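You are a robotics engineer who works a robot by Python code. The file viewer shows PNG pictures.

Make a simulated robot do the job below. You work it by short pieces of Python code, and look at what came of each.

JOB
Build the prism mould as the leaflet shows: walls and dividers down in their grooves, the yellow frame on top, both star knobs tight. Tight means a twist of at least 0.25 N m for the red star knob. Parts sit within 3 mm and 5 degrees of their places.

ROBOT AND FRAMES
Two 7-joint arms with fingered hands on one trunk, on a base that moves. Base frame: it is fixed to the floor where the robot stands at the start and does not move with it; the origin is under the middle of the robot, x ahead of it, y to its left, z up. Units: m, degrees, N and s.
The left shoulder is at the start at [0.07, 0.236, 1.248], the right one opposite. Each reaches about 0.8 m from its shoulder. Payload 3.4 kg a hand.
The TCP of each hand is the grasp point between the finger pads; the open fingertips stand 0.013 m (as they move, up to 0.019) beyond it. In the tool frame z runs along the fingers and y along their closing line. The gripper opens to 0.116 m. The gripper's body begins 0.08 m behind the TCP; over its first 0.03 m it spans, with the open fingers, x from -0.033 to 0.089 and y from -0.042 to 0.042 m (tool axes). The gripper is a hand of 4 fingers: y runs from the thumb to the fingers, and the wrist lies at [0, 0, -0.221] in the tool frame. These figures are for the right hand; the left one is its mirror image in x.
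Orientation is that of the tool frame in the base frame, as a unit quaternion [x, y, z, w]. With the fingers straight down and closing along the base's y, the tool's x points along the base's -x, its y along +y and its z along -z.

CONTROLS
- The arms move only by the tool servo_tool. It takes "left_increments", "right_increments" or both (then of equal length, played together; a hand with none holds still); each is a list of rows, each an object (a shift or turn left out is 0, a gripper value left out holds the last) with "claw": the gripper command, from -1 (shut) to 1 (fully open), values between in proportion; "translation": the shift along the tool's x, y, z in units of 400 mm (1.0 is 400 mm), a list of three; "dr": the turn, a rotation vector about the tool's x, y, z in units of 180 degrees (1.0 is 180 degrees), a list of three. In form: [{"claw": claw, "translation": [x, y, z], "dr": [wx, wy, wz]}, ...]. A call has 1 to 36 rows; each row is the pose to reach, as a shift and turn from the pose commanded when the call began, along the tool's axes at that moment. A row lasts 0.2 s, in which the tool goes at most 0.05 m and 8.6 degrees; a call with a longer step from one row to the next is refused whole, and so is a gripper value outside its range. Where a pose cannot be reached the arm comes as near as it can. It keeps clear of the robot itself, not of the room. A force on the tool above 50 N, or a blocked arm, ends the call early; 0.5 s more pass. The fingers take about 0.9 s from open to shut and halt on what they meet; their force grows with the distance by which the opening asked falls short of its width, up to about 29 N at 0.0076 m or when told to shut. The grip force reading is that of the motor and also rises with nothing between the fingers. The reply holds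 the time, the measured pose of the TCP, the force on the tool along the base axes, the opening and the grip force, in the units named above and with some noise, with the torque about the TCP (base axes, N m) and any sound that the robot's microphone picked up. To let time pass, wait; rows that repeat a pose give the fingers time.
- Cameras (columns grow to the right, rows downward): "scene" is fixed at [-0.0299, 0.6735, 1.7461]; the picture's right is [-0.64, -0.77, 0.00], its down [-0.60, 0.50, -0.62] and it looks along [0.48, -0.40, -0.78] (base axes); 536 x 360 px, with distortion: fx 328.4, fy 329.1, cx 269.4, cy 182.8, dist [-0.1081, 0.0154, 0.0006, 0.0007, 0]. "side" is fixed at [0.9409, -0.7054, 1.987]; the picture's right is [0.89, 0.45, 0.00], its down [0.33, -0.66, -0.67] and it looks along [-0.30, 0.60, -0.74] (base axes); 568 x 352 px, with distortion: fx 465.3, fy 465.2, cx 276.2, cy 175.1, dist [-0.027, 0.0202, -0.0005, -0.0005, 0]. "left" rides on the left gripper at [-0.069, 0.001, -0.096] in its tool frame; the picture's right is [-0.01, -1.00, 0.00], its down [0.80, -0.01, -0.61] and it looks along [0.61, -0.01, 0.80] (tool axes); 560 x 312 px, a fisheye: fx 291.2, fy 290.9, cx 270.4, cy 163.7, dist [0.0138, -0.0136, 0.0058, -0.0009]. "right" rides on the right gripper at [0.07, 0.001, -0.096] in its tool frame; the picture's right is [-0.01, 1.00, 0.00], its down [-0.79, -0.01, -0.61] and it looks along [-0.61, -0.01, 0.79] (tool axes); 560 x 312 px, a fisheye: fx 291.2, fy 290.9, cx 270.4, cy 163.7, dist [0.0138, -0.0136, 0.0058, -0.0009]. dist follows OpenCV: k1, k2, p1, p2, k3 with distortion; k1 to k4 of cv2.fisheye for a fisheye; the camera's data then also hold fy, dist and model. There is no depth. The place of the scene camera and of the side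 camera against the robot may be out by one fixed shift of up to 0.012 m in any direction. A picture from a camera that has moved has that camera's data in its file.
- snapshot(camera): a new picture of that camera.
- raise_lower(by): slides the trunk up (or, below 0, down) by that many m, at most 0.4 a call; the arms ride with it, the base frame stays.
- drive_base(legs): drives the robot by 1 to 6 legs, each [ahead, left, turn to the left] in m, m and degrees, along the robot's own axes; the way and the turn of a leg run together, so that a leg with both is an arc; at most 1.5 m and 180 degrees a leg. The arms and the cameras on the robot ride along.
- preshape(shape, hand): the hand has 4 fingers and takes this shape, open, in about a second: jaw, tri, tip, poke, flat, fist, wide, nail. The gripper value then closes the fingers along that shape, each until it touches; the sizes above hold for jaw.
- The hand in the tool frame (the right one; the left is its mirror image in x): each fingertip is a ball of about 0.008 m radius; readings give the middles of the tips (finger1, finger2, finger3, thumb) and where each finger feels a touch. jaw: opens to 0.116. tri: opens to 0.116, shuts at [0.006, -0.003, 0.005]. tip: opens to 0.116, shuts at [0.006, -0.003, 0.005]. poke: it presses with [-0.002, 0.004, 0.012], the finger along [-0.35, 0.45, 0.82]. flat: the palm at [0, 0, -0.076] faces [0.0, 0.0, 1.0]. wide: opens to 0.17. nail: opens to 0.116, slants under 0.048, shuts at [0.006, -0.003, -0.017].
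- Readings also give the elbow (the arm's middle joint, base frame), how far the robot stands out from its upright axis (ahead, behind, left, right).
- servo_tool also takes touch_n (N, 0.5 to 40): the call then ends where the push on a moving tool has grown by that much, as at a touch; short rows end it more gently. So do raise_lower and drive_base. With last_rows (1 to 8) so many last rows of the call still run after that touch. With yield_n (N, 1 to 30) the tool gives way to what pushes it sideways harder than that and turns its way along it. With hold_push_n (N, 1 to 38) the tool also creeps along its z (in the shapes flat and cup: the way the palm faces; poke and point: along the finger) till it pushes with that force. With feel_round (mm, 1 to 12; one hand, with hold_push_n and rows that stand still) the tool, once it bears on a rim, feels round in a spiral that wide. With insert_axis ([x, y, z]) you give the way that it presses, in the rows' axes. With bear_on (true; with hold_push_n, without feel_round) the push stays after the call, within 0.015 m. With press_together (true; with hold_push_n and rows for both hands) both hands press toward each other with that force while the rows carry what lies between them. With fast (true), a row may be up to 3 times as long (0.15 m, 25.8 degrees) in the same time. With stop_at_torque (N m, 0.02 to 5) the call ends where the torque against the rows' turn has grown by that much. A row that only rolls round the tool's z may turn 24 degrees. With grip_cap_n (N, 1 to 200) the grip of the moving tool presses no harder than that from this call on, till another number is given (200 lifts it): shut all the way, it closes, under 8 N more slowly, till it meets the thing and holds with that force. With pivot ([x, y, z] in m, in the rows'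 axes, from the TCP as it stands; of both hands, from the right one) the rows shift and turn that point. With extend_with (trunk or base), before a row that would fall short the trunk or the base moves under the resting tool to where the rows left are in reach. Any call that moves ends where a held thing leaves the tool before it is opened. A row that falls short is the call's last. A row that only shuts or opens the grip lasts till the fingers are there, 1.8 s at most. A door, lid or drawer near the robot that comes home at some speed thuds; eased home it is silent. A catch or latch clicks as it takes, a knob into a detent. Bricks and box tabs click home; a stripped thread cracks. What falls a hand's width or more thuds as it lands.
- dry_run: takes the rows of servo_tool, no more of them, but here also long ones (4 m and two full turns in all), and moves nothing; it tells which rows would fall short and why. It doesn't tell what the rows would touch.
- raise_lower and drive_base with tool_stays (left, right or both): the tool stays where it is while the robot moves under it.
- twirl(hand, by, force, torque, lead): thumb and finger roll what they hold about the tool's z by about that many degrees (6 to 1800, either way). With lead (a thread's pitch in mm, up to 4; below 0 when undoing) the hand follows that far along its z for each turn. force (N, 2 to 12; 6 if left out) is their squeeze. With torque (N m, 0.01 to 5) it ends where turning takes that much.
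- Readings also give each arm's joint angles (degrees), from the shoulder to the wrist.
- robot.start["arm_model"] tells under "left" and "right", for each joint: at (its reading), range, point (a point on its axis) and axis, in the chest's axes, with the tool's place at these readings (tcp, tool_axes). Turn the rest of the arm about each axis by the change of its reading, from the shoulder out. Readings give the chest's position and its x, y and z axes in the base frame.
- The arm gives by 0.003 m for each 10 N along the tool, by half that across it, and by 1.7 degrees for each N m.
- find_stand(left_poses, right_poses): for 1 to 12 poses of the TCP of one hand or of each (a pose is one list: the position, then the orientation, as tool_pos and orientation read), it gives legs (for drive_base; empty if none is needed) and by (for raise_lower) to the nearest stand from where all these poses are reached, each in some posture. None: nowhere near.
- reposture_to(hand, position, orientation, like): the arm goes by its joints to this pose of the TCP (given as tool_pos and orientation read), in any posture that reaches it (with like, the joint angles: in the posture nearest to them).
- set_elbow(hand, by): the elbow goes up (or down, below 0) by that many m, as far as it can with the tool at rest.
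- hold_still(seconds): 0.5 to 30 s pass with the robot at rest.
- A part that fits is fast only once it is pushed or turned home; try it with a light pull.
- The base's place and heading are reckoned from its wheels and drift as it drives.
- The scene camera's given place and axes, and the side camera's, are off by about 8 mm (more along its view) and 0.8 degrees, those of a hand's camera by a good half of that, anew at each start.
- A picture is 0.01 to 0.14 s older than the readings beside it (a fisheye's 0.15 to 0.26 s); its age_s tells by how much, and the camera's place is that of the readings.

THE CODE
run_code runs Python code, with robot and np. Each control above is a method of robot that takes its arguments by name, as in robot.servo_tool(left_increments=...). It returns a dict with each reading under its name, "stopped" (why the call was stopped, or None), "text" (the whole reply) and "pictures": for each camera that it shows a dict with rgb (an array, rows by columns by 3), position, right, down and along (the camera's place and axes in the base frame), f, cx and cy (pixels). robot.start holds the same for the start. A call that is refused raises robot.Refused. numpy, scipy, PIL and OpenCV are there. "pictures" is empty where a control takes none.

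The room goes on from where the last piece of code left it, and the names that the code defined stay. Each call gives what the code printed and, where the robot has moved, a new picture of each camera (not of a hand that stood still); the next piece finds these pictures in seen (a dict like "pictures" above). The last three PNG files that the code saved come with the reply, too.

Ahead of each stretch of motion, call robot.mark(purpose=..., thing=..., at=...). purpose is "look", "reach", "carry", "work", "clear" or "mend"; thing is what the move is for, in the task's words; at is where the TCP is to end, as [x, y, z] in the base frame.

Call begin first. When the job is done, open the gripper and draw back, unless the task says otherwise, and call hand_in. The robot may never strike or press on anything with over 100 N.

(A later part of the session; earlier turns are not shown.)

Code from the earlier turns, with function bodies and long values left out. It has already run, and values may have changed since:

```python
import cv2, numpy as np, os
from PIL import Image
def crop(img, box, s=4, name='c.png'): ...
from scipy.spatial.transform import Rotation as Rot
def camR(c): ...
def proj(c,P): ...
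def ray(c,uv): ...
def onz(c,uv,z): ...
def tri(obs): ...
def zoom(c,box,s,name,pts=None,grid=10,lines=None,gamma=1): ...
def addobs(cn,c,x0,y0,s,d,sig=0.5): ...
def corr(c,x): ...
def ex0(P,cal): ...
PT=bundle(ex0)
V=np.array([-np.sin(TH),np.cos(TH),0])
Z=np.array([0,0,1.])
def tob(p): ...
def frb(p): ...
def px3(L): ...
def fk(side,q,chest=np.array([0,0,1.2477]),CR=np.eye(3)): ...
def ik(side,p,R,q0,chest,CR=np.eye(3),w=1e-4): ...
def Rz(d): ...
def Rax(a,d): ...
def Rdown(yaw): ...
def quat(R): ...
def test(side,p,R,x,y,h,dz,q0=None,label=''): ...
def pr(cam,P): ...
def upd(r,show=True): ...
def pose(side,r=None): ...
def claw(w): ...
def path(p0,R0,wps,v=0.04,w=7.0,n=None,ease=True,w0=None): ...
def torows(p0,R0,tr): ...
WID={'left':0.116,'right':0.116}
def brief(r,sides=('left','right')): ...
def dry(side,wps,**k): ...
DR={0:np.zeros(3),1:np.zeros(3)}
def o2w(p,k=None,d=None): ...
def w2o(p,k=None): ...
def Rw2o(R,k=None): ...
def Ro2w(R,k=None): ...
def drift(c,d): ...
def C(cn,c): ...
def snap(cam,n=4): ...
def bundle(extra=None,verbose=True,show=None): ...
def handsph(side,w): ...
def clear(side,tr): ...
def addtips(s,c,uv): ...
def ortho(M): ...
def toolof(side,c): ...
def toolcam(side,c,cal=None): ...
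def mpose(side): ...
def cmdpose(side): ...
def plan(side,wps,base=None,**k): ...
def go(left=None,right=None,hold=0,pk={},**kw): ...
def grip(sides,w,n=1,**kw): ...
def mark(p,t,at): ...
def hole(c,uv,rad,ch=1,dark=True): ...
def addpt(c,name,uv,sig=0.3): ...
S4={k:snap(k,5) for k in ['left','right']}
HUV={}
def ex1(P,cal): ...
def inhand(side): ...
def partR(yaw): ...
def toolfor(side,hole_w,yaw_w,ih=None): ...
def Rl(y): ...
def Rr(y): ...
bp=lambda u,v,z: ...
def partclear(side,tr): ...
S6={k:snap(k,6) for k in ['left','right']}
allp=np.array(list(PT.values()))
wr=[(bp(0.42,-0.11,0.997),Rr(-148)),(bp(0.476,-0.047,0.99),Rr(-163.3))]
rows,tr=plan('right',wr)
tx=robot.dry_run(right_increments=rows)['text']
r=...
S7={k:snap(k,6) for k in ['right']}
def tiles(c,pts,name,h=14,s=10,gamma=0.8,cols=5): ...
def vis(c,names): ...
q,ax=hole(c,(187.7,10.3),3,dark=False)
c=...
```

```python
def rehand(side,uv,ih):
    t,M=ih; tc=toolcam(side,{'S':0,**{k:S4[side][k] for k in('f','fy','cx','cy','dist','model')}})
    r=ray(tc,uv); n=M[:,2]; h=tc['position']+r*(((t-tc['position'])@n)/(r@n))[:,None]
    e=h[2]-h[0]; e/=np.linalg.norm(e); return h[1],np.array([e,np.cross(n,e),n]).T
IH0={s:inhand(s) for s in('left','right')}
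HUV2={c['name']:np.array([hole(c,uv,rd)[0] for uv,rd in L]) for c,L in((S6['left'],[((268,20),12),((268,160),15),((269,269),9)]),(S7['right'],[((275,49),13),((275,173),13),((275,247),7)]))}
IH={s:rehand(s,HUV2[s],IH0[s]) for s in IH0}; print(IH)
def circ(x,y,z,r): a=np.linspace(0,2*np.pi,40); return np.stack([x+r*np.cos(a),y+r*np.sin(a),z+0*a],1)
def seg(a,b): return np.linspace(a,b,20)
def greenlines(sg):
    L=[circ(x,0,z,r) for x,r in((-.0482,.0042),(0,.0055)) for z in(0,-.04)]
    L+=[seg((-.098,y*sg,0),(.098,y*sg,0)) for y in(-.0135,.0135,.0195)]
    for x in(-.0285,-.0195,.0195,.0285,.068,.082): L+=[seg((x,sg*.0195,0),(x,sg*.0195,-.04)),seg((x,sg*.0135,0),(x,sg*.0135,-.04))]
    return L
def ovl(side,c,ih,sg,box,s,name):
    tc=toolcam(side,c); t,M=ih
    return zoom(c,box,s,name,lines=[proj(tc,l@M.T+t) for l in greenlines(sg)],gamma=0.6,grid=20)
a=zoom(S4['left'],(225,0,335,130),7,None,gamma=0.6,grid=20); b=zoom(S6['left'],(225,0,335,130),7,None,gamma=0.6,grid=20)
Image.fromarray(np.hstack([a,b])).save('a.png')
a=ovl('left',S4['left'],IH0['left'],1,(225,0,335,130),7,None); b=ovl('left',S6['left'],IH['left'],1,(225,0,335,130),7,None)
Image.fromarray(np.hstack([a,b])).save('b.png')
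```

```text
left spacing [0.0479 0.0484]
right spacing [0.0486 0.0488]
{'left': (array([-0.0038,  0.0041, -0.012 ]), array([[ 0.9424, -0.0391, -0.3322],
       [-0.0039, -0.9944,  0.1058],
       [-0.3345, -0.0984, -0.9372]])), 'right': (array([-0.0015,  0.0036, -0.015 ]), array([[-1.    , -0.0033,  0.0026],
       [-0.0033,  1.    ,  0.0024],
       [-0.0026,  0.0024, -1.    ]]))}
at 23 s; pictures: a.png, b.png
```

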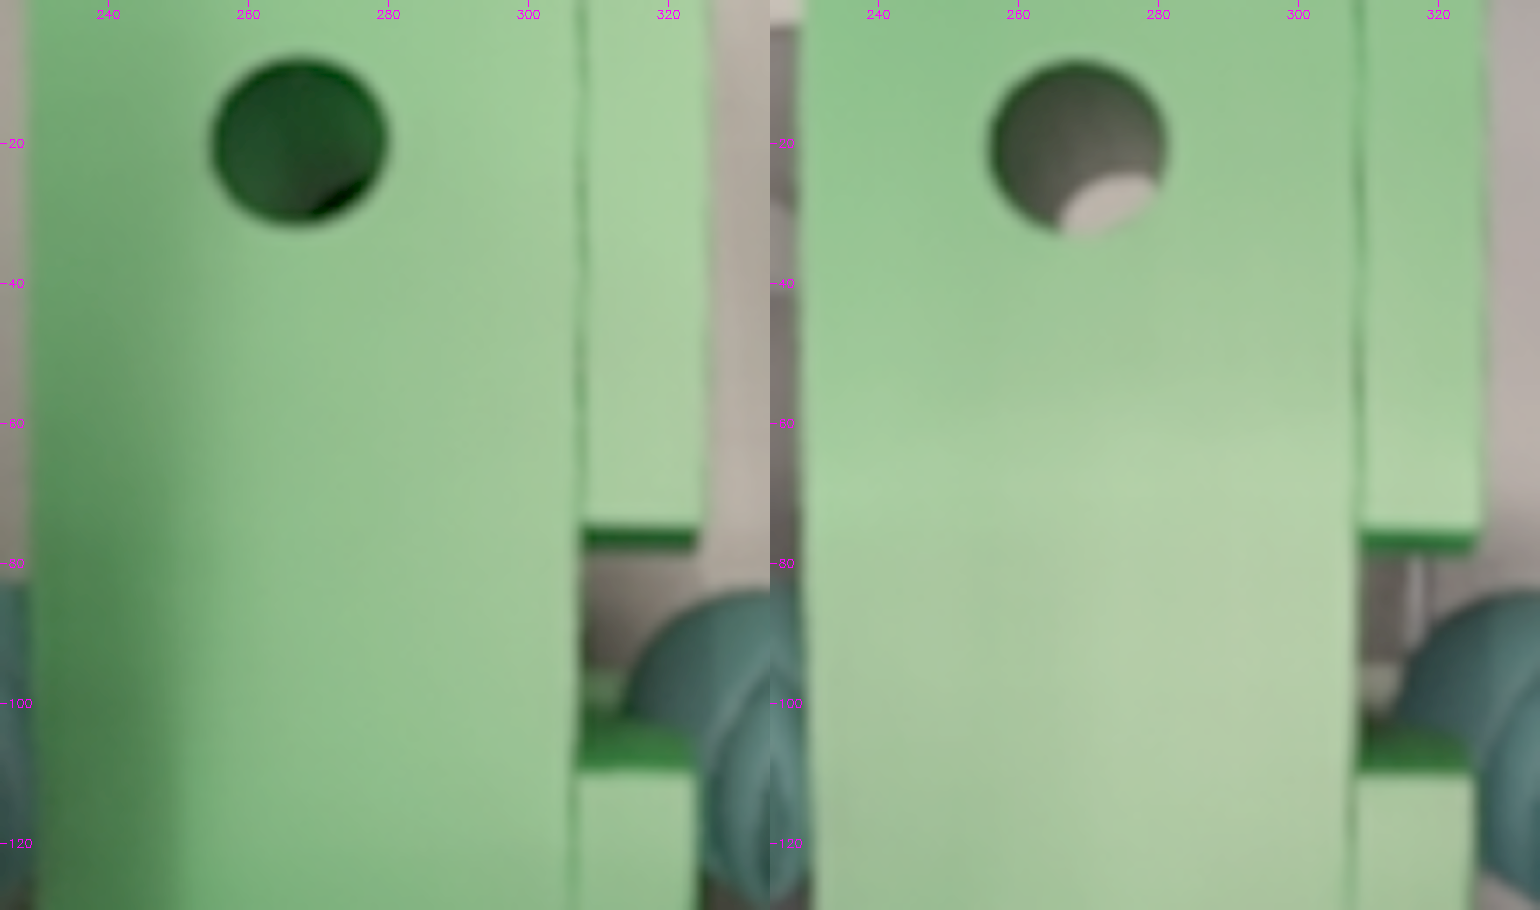

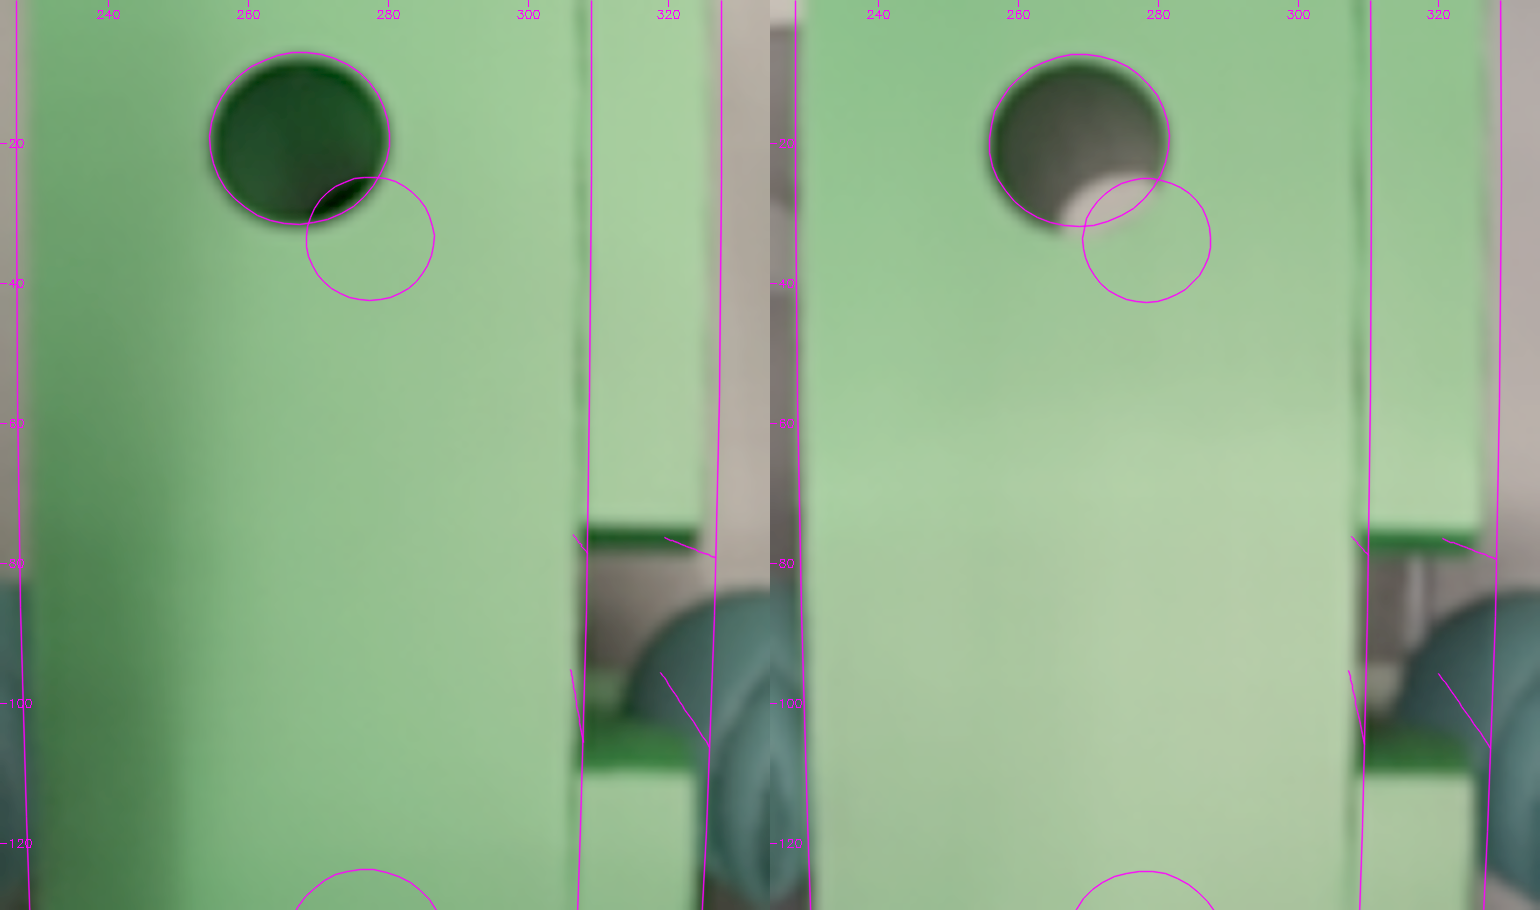

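```python
t,M=IH['left']; IH['left']=(t,M@Rax([1,0,0],-1.9))
SL=PT['studL'].copy(); SR=PT['studR'].copy(); ZS=(SL[2]+SR[2])/2
d=SL-SR; YAWP=np.degrees(np.arctan2(d[1],d[0]))-90; print(YAWP,ZS,np.linalg.norm(d))
def at(p,z): q=np.array(p,float).copy(); q[2]=z; return q
pl,Rl_=toolfor('left',at(SL,ZS+0.048),YAWP+180); pr_,Rr_=toolfor('right',at(SR,ZS+0.048),YAWP+180)
wl=[(pl+0.012*V+[0,0,0.008],Rl_,None,0.02),(pl,Rl_,None,0.012)]; wr=[(pr_-0.012*V+[0,0,0.008],Rr_,None,0.02),(pr_,Rr_,None,0.012)]
pe,Re=toolfor('left',at(SL,0.916),YAWP+180); dry('left',wl+[(pe,Re)])
pe,Re=toolfor('right',at(SR,0.916),YAWP+180); dry('right',wr+[(pe,Re)])
mark('carry','green end walls onto the studs',pl)
r=go(left=wl,right=wr)
S8={k:snap(k,6) for k in ['left','right']}
for s,(p,R) in(('left',(pl,Rl_)),('right',(pr_,Rr_))):
    pm,Rm=toolof(s,S8[s]); print(s,'err',tob(pm-p)*1000,tob(np.degrees(Rot.from_matrix(Rm@R.T).as_rotvec())))
    print(np.array([hole(S8[s],uv,rd)[0] for uv,rd in zip(HUV2[s],(12,15,9) if s=='left' else (13,13,7))])-HUV2[s])
zoom(S8['left'],(0,0,560,312),3,'a.png',pts=proj(C('left',S8['left']),list(PT.values())),grid=20,gamma=0.8)
zoom(S8['right'],(0,0,560,312),3,'b.png',pts=proj(C('right',S8['right']),list(PT.values())),grid=20,gamma=0.8)
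ovl('left',S8['left'],IH['left'],1,(225,0,335,130),7,'c.png');
```

```text
16.572222610463 0.9352629722075412 0.19771075727126788
8 rows: every row is in reach
left fingertips at the last pose, as now bent (base frame): [[0.41, 0.353, 0.907], [0.376, 0.343, 0.895], [0.387, 0.304, 0.892], [0.421, 0.314, 0.905]]
8 rows: every row is in reach
right fingertips at the last pose, as now bent (base frame): [[0.477, 0.131, 0.897], [0.44, 0.12, 0.897], [0.429, 0.16, 0.897], [0.465, 0.17, 0.897]]
t 25.5 stopped: None
left p [0.3967 0.3285 0.9718] b [0.4745 0.2002 0.9718] F [0.0, -0.6, -5.8] T [0.0, 0.0, 0.01] w 0.0276 gf 28.8 q [40.8, 59.1, -54.1, 136.9, -132.4, 102.2, -10.3] elb [0.345 0.48  1.135]
right p [0.4522 0.1463 0.9683] b [0.4752 0.0098 0.9683] F [0.1, -0.6, -4.9] T [0.03, 0.01, 0.02] w 0.0285 gf 29.2 q [76.9, 7.0, -84.1, 82.4, 76.2, -92.1, 147.4] elb [ 0.281 -0.232  1.187]
  | left_touch: [[-0.0188, 0.0175, 0.0038], [0.0186, 0.0165, 0.0036], [0.0195, -0.0161, 0.0053], [-0.0177, -0.0149, 0.0035]]
  | right_touch: [[0.0191, 0.0172, 0.0046], [-0.0187, 0.0163, 0.0042], [-0.0187, -0.0155, 0.0041], [0.0194, -0.0154, 0.0042]]
  | left joints allow a turn about the tool's z of: [170.0, -200.0]
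  | right joints allow a turn about the tool's z of: [40.0, -320.0]
left err [-0.4155  0.1758  1.0342] [ 0.0107  0.2074 -0.1356]
[[ 0.2475 -0.2093]
 [ 0.4638  0.0065]
 [ 0.4532 -0.1535]]
right err [ 0.1869  0.4967 -0.6195] [ 0.1923 -0.0449 -0.1438]
[[-0.1804  0.0568]
 [ 0.0465 -0.1171]
 [-0.0846 -0.0723]]
at 25 s; pictures: scene, right, left, side, a.png, b.png, c.png
```

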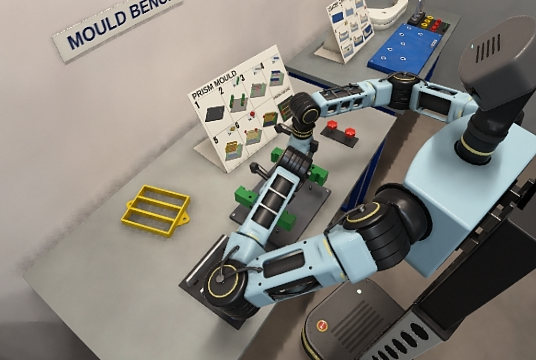

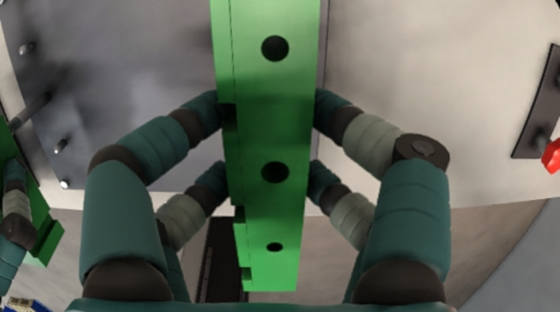

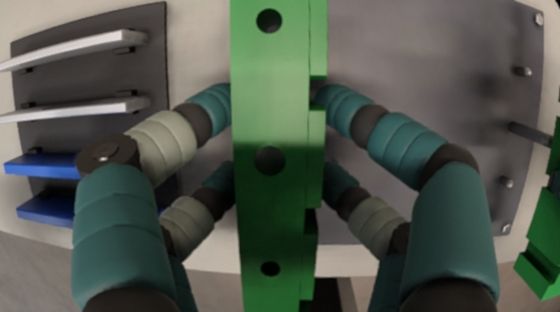

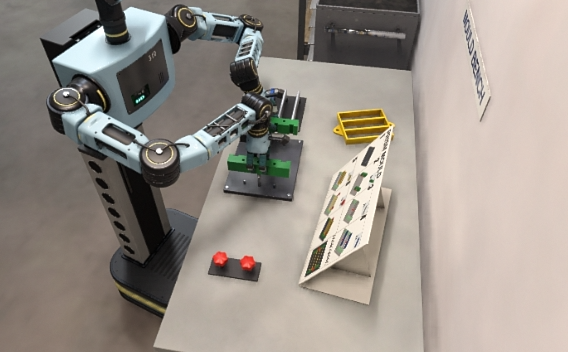

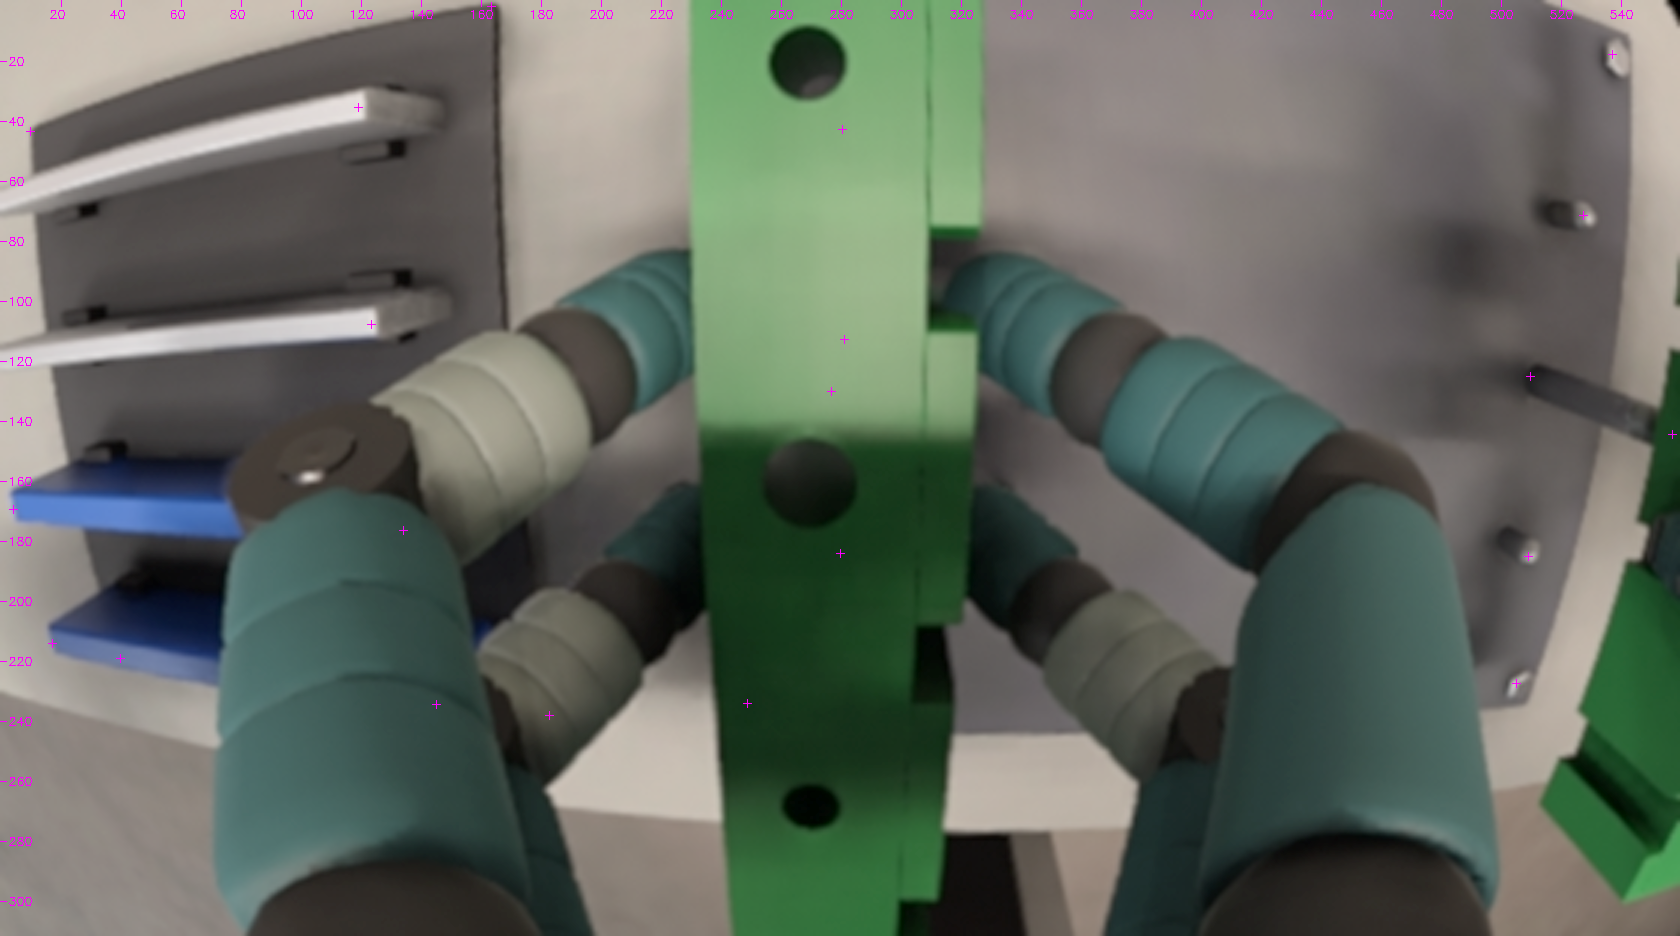

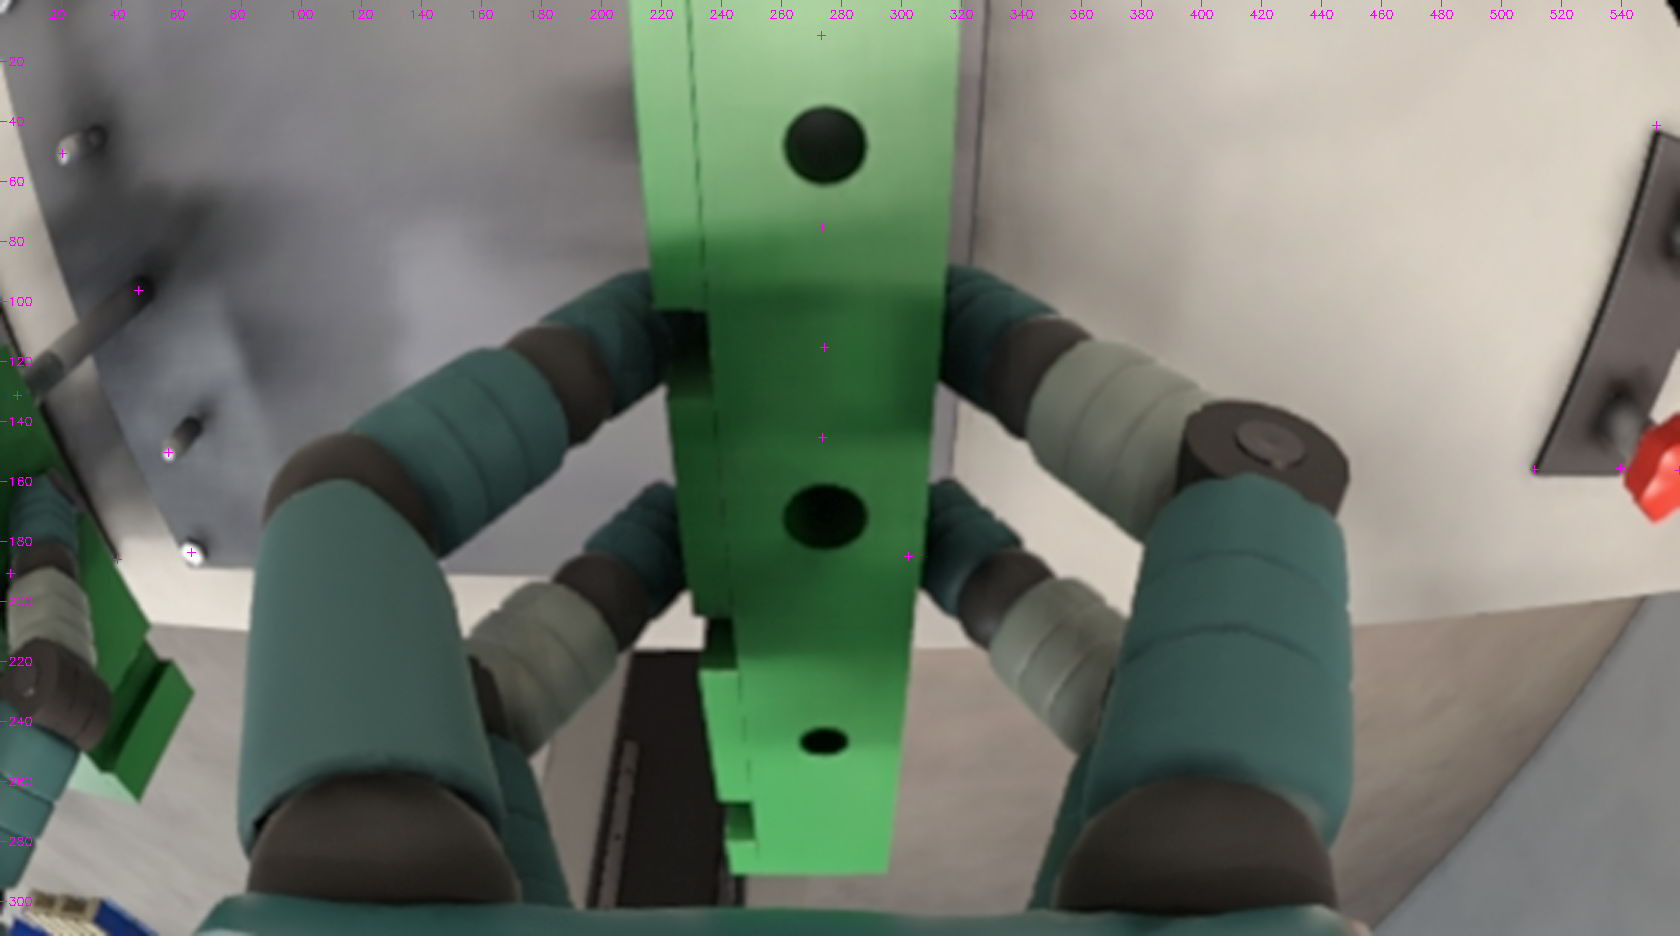

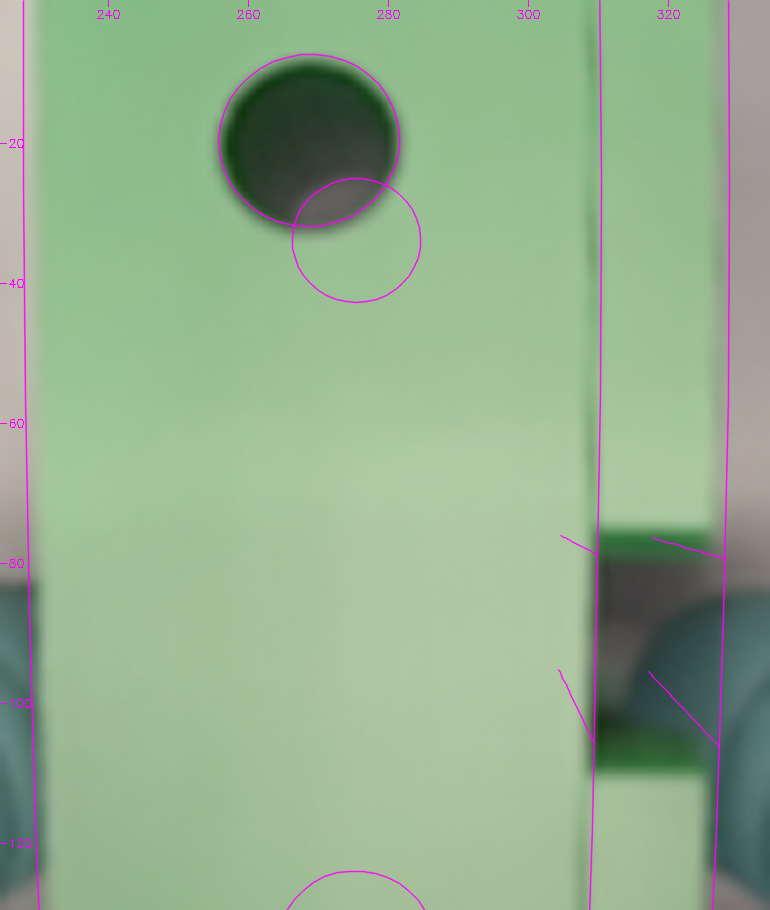

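```python
addobs('left',S8['left'],0,0,3,dict(s2r=(364,104),s1r=(377,323),b2l=(13,505),b1l=(50,639),rk_fr=(496,2),rk_fl=(31,128),pin_fr=(1587,215),pin_nr=(1530,551)),0.5)
addobs('right',S8['right'],0,0,3,dict(pin_fl=(63,155),pin_nl=(168,454),sc_nl=(193,553),tr_fl=(1657,129),tr_nl=(1534,475)),0.5)
bundle(ex1,show=('stud','pin','s2','s1'))
IH0={s:inhand(s) for s in('left','right')}
HUV3={s:np.array([hole(S8[s],uv,rd)[0] for uv,rd in zip(HUV2[s],(12,15,9) if s=='left' else (13,13,7))]) for s in HUV2}
IH={s:rehand(s,HUV3[s],IH0[s]) for s in IH0}; t,M=IH['left']; IH['left']=(t,M@Rax([1,0,0],-2.2))
SL=PT['studL'].copy(); SR=PT['studR'].copy(); ZS=(SL[2]+SR[2])/2; d=SL-SR; YAWP=np.degrees(np.arctan2(d[1],d[0]))-90; print(YAWP,ZS)
for s,S in(('left',SL),('right',SR)):
    p,R=toolof(s,S8[s]); t,M=IH[s]; hb=p+R@(t+M@[0,0,-.04])
    cam=C(s,S8[s]); tc=toolcam(s,S8[s]); Rw=camR(cam).T@camR(tc); pw=cam['position']-Rw@tc['position']
    print(s,'hole bottom - stud',tob(o2w(hb)-S)*1000,'with shot corr',tob(pw+Rw@(t+M@[0,0,-.04])-S)*1000,'yaw',np.degrees(np.arctan2(*(Ro2w(R@M)[[1,0],0])))+180-YAWP)
```

```text
scene [  7.5277 -10.777   14.9286] [-0.0728 -0.3858 -0.6054]
side [-0.6751  5.7066 -0.2804] [0.5343 0.0003 0.2699]
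left [-3.246   0.8188  4.523 ] [-0.7563 -0.2019  0.3238]
right [ 1.686   3.8019 -6.4835] [-0.1952 -0.0024  0.1415]
drift 1 [0.5428 3.005 ] 0.21445233710948428
drift 2 [0.9001 3.1774] 0.19874095017784335
studR [0.4758 0.0078 0.9357] [('si', 0.3), ('ri', 0.1), ('sc', 0.4), ('ri', 0.1)]
studRb [0.4762 0.0074 0.8758] [('si', 0.2), ('ri', 0.2), ('ri', 0.1)]
studL [0.4764 0.2055 0.9353] [('si', 0.5), ('ri', 0.7), ('le', 0.4)]
studLb [0.4767 0.2054 0.8779] [('si', 0.4), ('ri', 0.2)]
pin_nr [0.4277 0.0082 0.8918] [('si', 0.2), ('ri', 0.4), ('sc', 0.3), ('le', 0.2), ('le', 0.3), ('le', 0.8)]
pin_fr [0.5239 0.0074 0.8919] [('si', 0.2), ('ri', 0.5), ('sc', 0.1), ('le', 0.6), ('le', 0.1), ('ri', 0.1), ('le', 0.4)]
pin_nl [0.4283 0.2059 0.8916] [('si', 0.2), ('ri', 0.7), ('le', 0.3), ('le', 0.2), ('le', 0.1), ('ri', 0.3), ('ri', 0.2)]
pin_fl [0.5245 0.2052 0.8916] [('si', 0.1), ('le', 0.2), ('le', 0.1), ('ri', 0.0)]
s1r [0.4866 0.3118 0.9053] [('si', 0.2), ('ri', 0.3), ('sc', 1.0), ('le', 0.4), ('le', 0.3), ('le', 0.4)]
s1l [0.4869 0.4808 0.9053] [('si', 0.2), ('sc', 0.2), ('le', 0.3), ('le', 0.3), ('le', 0.1)]
s2r [0.537  0.3118 0.9054] [('si', 0.1), ('ri', 0.1), ('sc', 0.6), ('le', 0.5), ('le', 0.3), ('le', 0.3)]
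s2l [0.537  0.4805 0.9053] [('si', 0.0), ('sc', 0.1), ('le', 0.6), ('le', 0.4), ('le', 0.2)]
left spacing [0.0479 0.0483]
right spacing [0.0486 0.0488]
16.576931065370033 0.9354825126210222
left hole bottom - stud [-0.7622  0.6635  9.2207] with shot corr [-1.0448  1.1954  9.3921] yaw -0.04769117035975512
right hole bottom - stud [0.5428 0.8228 7.1825] with shot corr [0.9443 0.855  6.9428] yaw -0.12786401980200424
at 25 s; pictures: none, as the robot has not moved
```

```python
def lin(side,steps,rot=None,base=None,cl=None,**kw):
    """steps: list of base-frame offsets from the commanded pose"""
    p0,R0=base or cmdpose(side)
    tr=[(p0+np.array(d,float),(R0 if rot is None else rot[i]@R0),None if cl is None else cl[i]) for i,d in enumerate(steps)]
    r=robot.servo_tool(**{side+'_increments':torows(p0,R0,tr)},**kw); upd(r,False); brief(r,[side])
    if cl is not None: WID[side]=cl[-1]
    return r
def descend(side,corr_,depth,step=0.004,**kw):
    n=int(np.ceil(depth/step)); c=frb([corr_[0],corr_[1],0])
    return lin(side,[c-Z*depth*(i+1)/n for i in range(n)],**kw)
def partpos(side,ih=None):
    p,R=mpose(side); t,M=ih or IH[side]; return tob(o2w(p+R@t))
mark('carry','green end wall onto the left stud and pins',pl-[0,0,0.068])
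r=descend('left',(0.0008,-0.0009),0.073,touch_n=8); print(partpos('left'))
```

```text
t 30.0 stopped: stopped in row 19 (left hand): the force on the tool changed by as much as was asked; the commanded pose now lies on the row's line, as far along as the tool got
left p [0.3988 0.329  0.9049] b [0.4767 0.2001 0.9049] F [-0.4, -0.4, -4.0] T [-0.01, -0.01, 0.0] w 0.0276 gf 28.7 q [34.8, 58.2, -60.6, 131.2, -142.7, 93.1, -10.2] elb [0.331 0.482 1.117]
  | left_touch: [[-0.0201, 0.0164, 0.0039], [0.018, 0.0161, 0.0037], [0.0184, -0.0169, 0.006], [-0.0182, -0.0165, 0.0047]]
  | right_touch: [[0.0191, 0.0156, 0.0037], [-0.0183, 0.016, 0.0029], [-0.0198, -0.0158, 0.0037], [0.0186, -0.016, 0.0046]]
  | left joints allow a turn about the tool's z of: [170.0, -200.0]
  | stopped in row 19 (left hand): the force on the tool changed by as much as was asked; the commanded pose now lies on the row's line, as far along as the tool got
[0.4783 0.2052 0.9176]
at 30 s; pictures: scene, left, side
```

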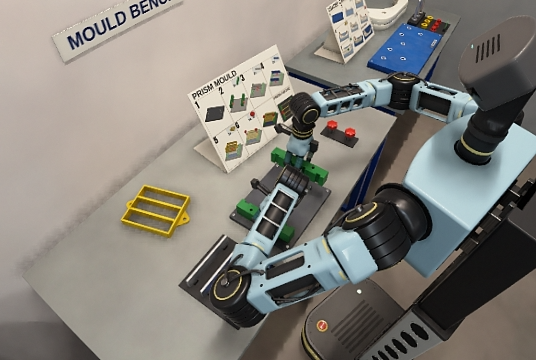

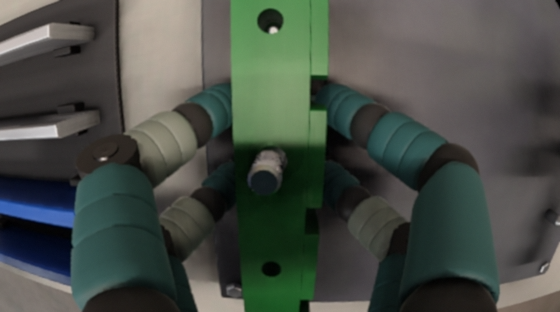

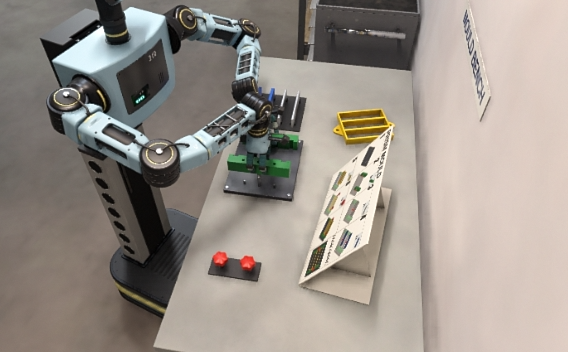

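```python
S9L=snap('left',5)
mark('carry','green end wall onto the right stud and pins',pr_-[0,0,0.066])
r=descend('right',(-0.0007,-0.0008),0.071,touch_n=8); print(partpos('right'))
S9R=snap('right',5)
```

```text
t 34.5 stopped: stopped in row 18 (right hand): the force on the tool changed by as much as was asked; the commanded pose now lies on the row's line, as far along as the tool got
right p [0.4523 0.1442 0.9009] b [0.4747 0.0077 0.9009] F [0.3, -0.1, -2.2] T [0.0, -0.03, -0.01] w 0.0288 gf 29.1 q [70.5, 6.2, -87.9, 78.2, 70.6, -85.7, 145.3] elb [ 0.275 -0.224  1.156]
  | left_touch: [[-0.0199, 0.0158, 0.0041], [0.0175, 0.0159, 0.0037], [0.0191, -0.0172, 0.0049], [-0.0183, -0.0162, 0.0045]]
  | right_touch: [[0.0192, 0.0164, 0.0037], [-0.0192, 0.0156, 0.0033], [-0.0195, -0.0166, 0.0042], [0.0188, -0.0167, 0.0035]]
  | right joints allow a turn about the tool's z of: [30.0, -320.0]
  | stopped in row 18 (right hand): the force on the tool changed by as much as was asked; the commanded pose now lies on the row's line, as far along as the tool got
[0.4767 0.006  0.9153]
at 35 s; pictures: scene, right, side
```

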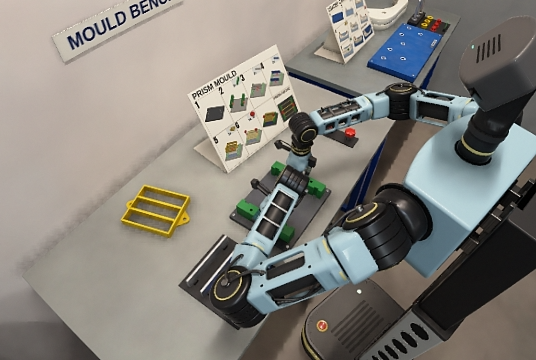

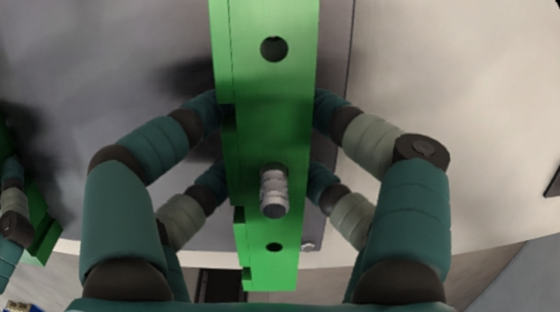

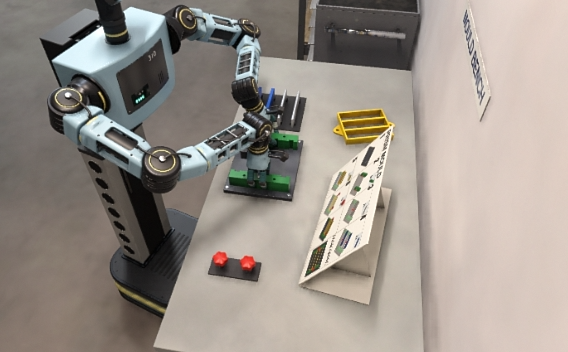

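```python
mark('clear','green end walls',pose('left')[0]+[0,0,0.06])
r=grip(['left','right'],0.05)
Rd=lambda y: Rw2o(Rdown(y))
pL,RL=cmdpose('left'); pR,RR=cmdpose('right')
YD=YAWP+90
s2c=(PT['s2r']+PT['s2l'])/2
wl=[(pL+[0,0,0.055],RL,0.05,0.025),(bp(0.51,0.31,0.985),Rd(65),0.035),(w2o(at(s2c,0.95)),Rd(YD),0.02)]
wr=[(pR+[0,0,0.06],RR,0.05,0.025),(bp(0.46,-0.10,1.0),Rd(-90),0.055),(bp(0.44,-0.22,1.01),Rd(10),0.06)]
a=dry('left',wl); b=dry('right',wr,w=7.8)
if 'every row' in a['text'] and 'every row' in b['text']:
    mark('reach','silver divider',wl[-1][0])
    r=go(left=wl,right=wr,pk=dict(w=7.8))
    S10={k:snap(k,6) for k in ['left','right']}
    zoom(S10['left'],(0,0,560,312),3,'a.png',pts=proj(C('left',S10['left']),list(PT.values())),grid=20,gamma=0.8)
    zoom(S10['right'],(0,0,560,312),3,'b.png',pts=proj(C('right',S10['right']),list(PT.values())),grid=20,gamma=0.8)
```

```text
t 35.7 stopped: None
left p [0.3989 0.3292 0.9051] b [0.4768 0.2003 0.9051] F [-0.1, -0.4, 0.0] T [-0.03, 0.01, -0.01] w 0.0504 gf 0.1 q [34.9, 58.1, -60.6, 130.9, -142.7, 93.0, -10.4] elb [0.332 0.482 1.12 ]
right p [0.4519 0.1449 0.9027] b [0.4745 0.0085 0.9027] F [0.0, 0.5, 0.4] T [0.01, 0.04, 0.01] w 0.0501 gf 0.1 q [70.4, 6.1, -87.9, 77.9, 70.6, -85.7, 145.2] elb [ 0.276 -0.225  1.154]
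  | left joints allow a turn about the tool's z of: [170.0, -210.0]
  | right joints allow a turn about the tool's z of: [30.0, -320.0]
left tips [[-0.0188, 0.0327, 0.0036], [0.0193, 0.0327, 0.0041], [0.0188, -0.0328, 0.0052], [-0.0191, -0.0332, 0.0037]]
right tips [[0.019, 0.0332, 0.0044], [-0.019, 0.0327, 0.0038], [-0.0192, -0.0335, 0.0033], [0.0194, -0.0329, 0.0047]]
18 rows: every row is in reach
left fingertips at the last pose, as now bent (base frame): [[0.363, 0.54, 0.946], [0.374, 0.503, 0.946], [0.437, 0.522, 0.945], [0.426, 0.558, 0.946]]
27 rows: every row is in reach
right fingertips at the last pose, as now bent (base frame): [[0.458, -0.058, 1.006], [0.496, -0.051, 1.006], [0.507, -0.116, 1.006], [0.47, -0.123, 1.006]]
t 42.3 stopped: None
left p [0.4013 0.5311 0.949 ] b [0.5373 0.3929 0.949 ] F [-0.9, 0.5, 0.3] T [-0.02, 0.03, -0.01] w 0.0198 gf 0.0 q [24.8, 87.5, -36.1, 108.7, -95.8, 79.8, 37.3] elb [0.281 0.557 1.227]
right p [ 0.4821 -0.0868  1.0099] b [ 0.4366 -0.2221  1.0099] F [0.2, 0.1, -1.9] T [0.02, 0.01, 0.0] w 0.059 gf 0.1 q [82.6, 46.5, -82.8, 100.5, 85.2, -92.5, -46.7] elb [ 0.175 -0.38   1.221]
  | left joints allow a turn about the tool's z of: [210.0, -130.0]
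  | right joints allow a turn about the tool's z of: [220.0, -120.0]
at 42 s; pictures: scene, right, left, side, a.png, b.png
```

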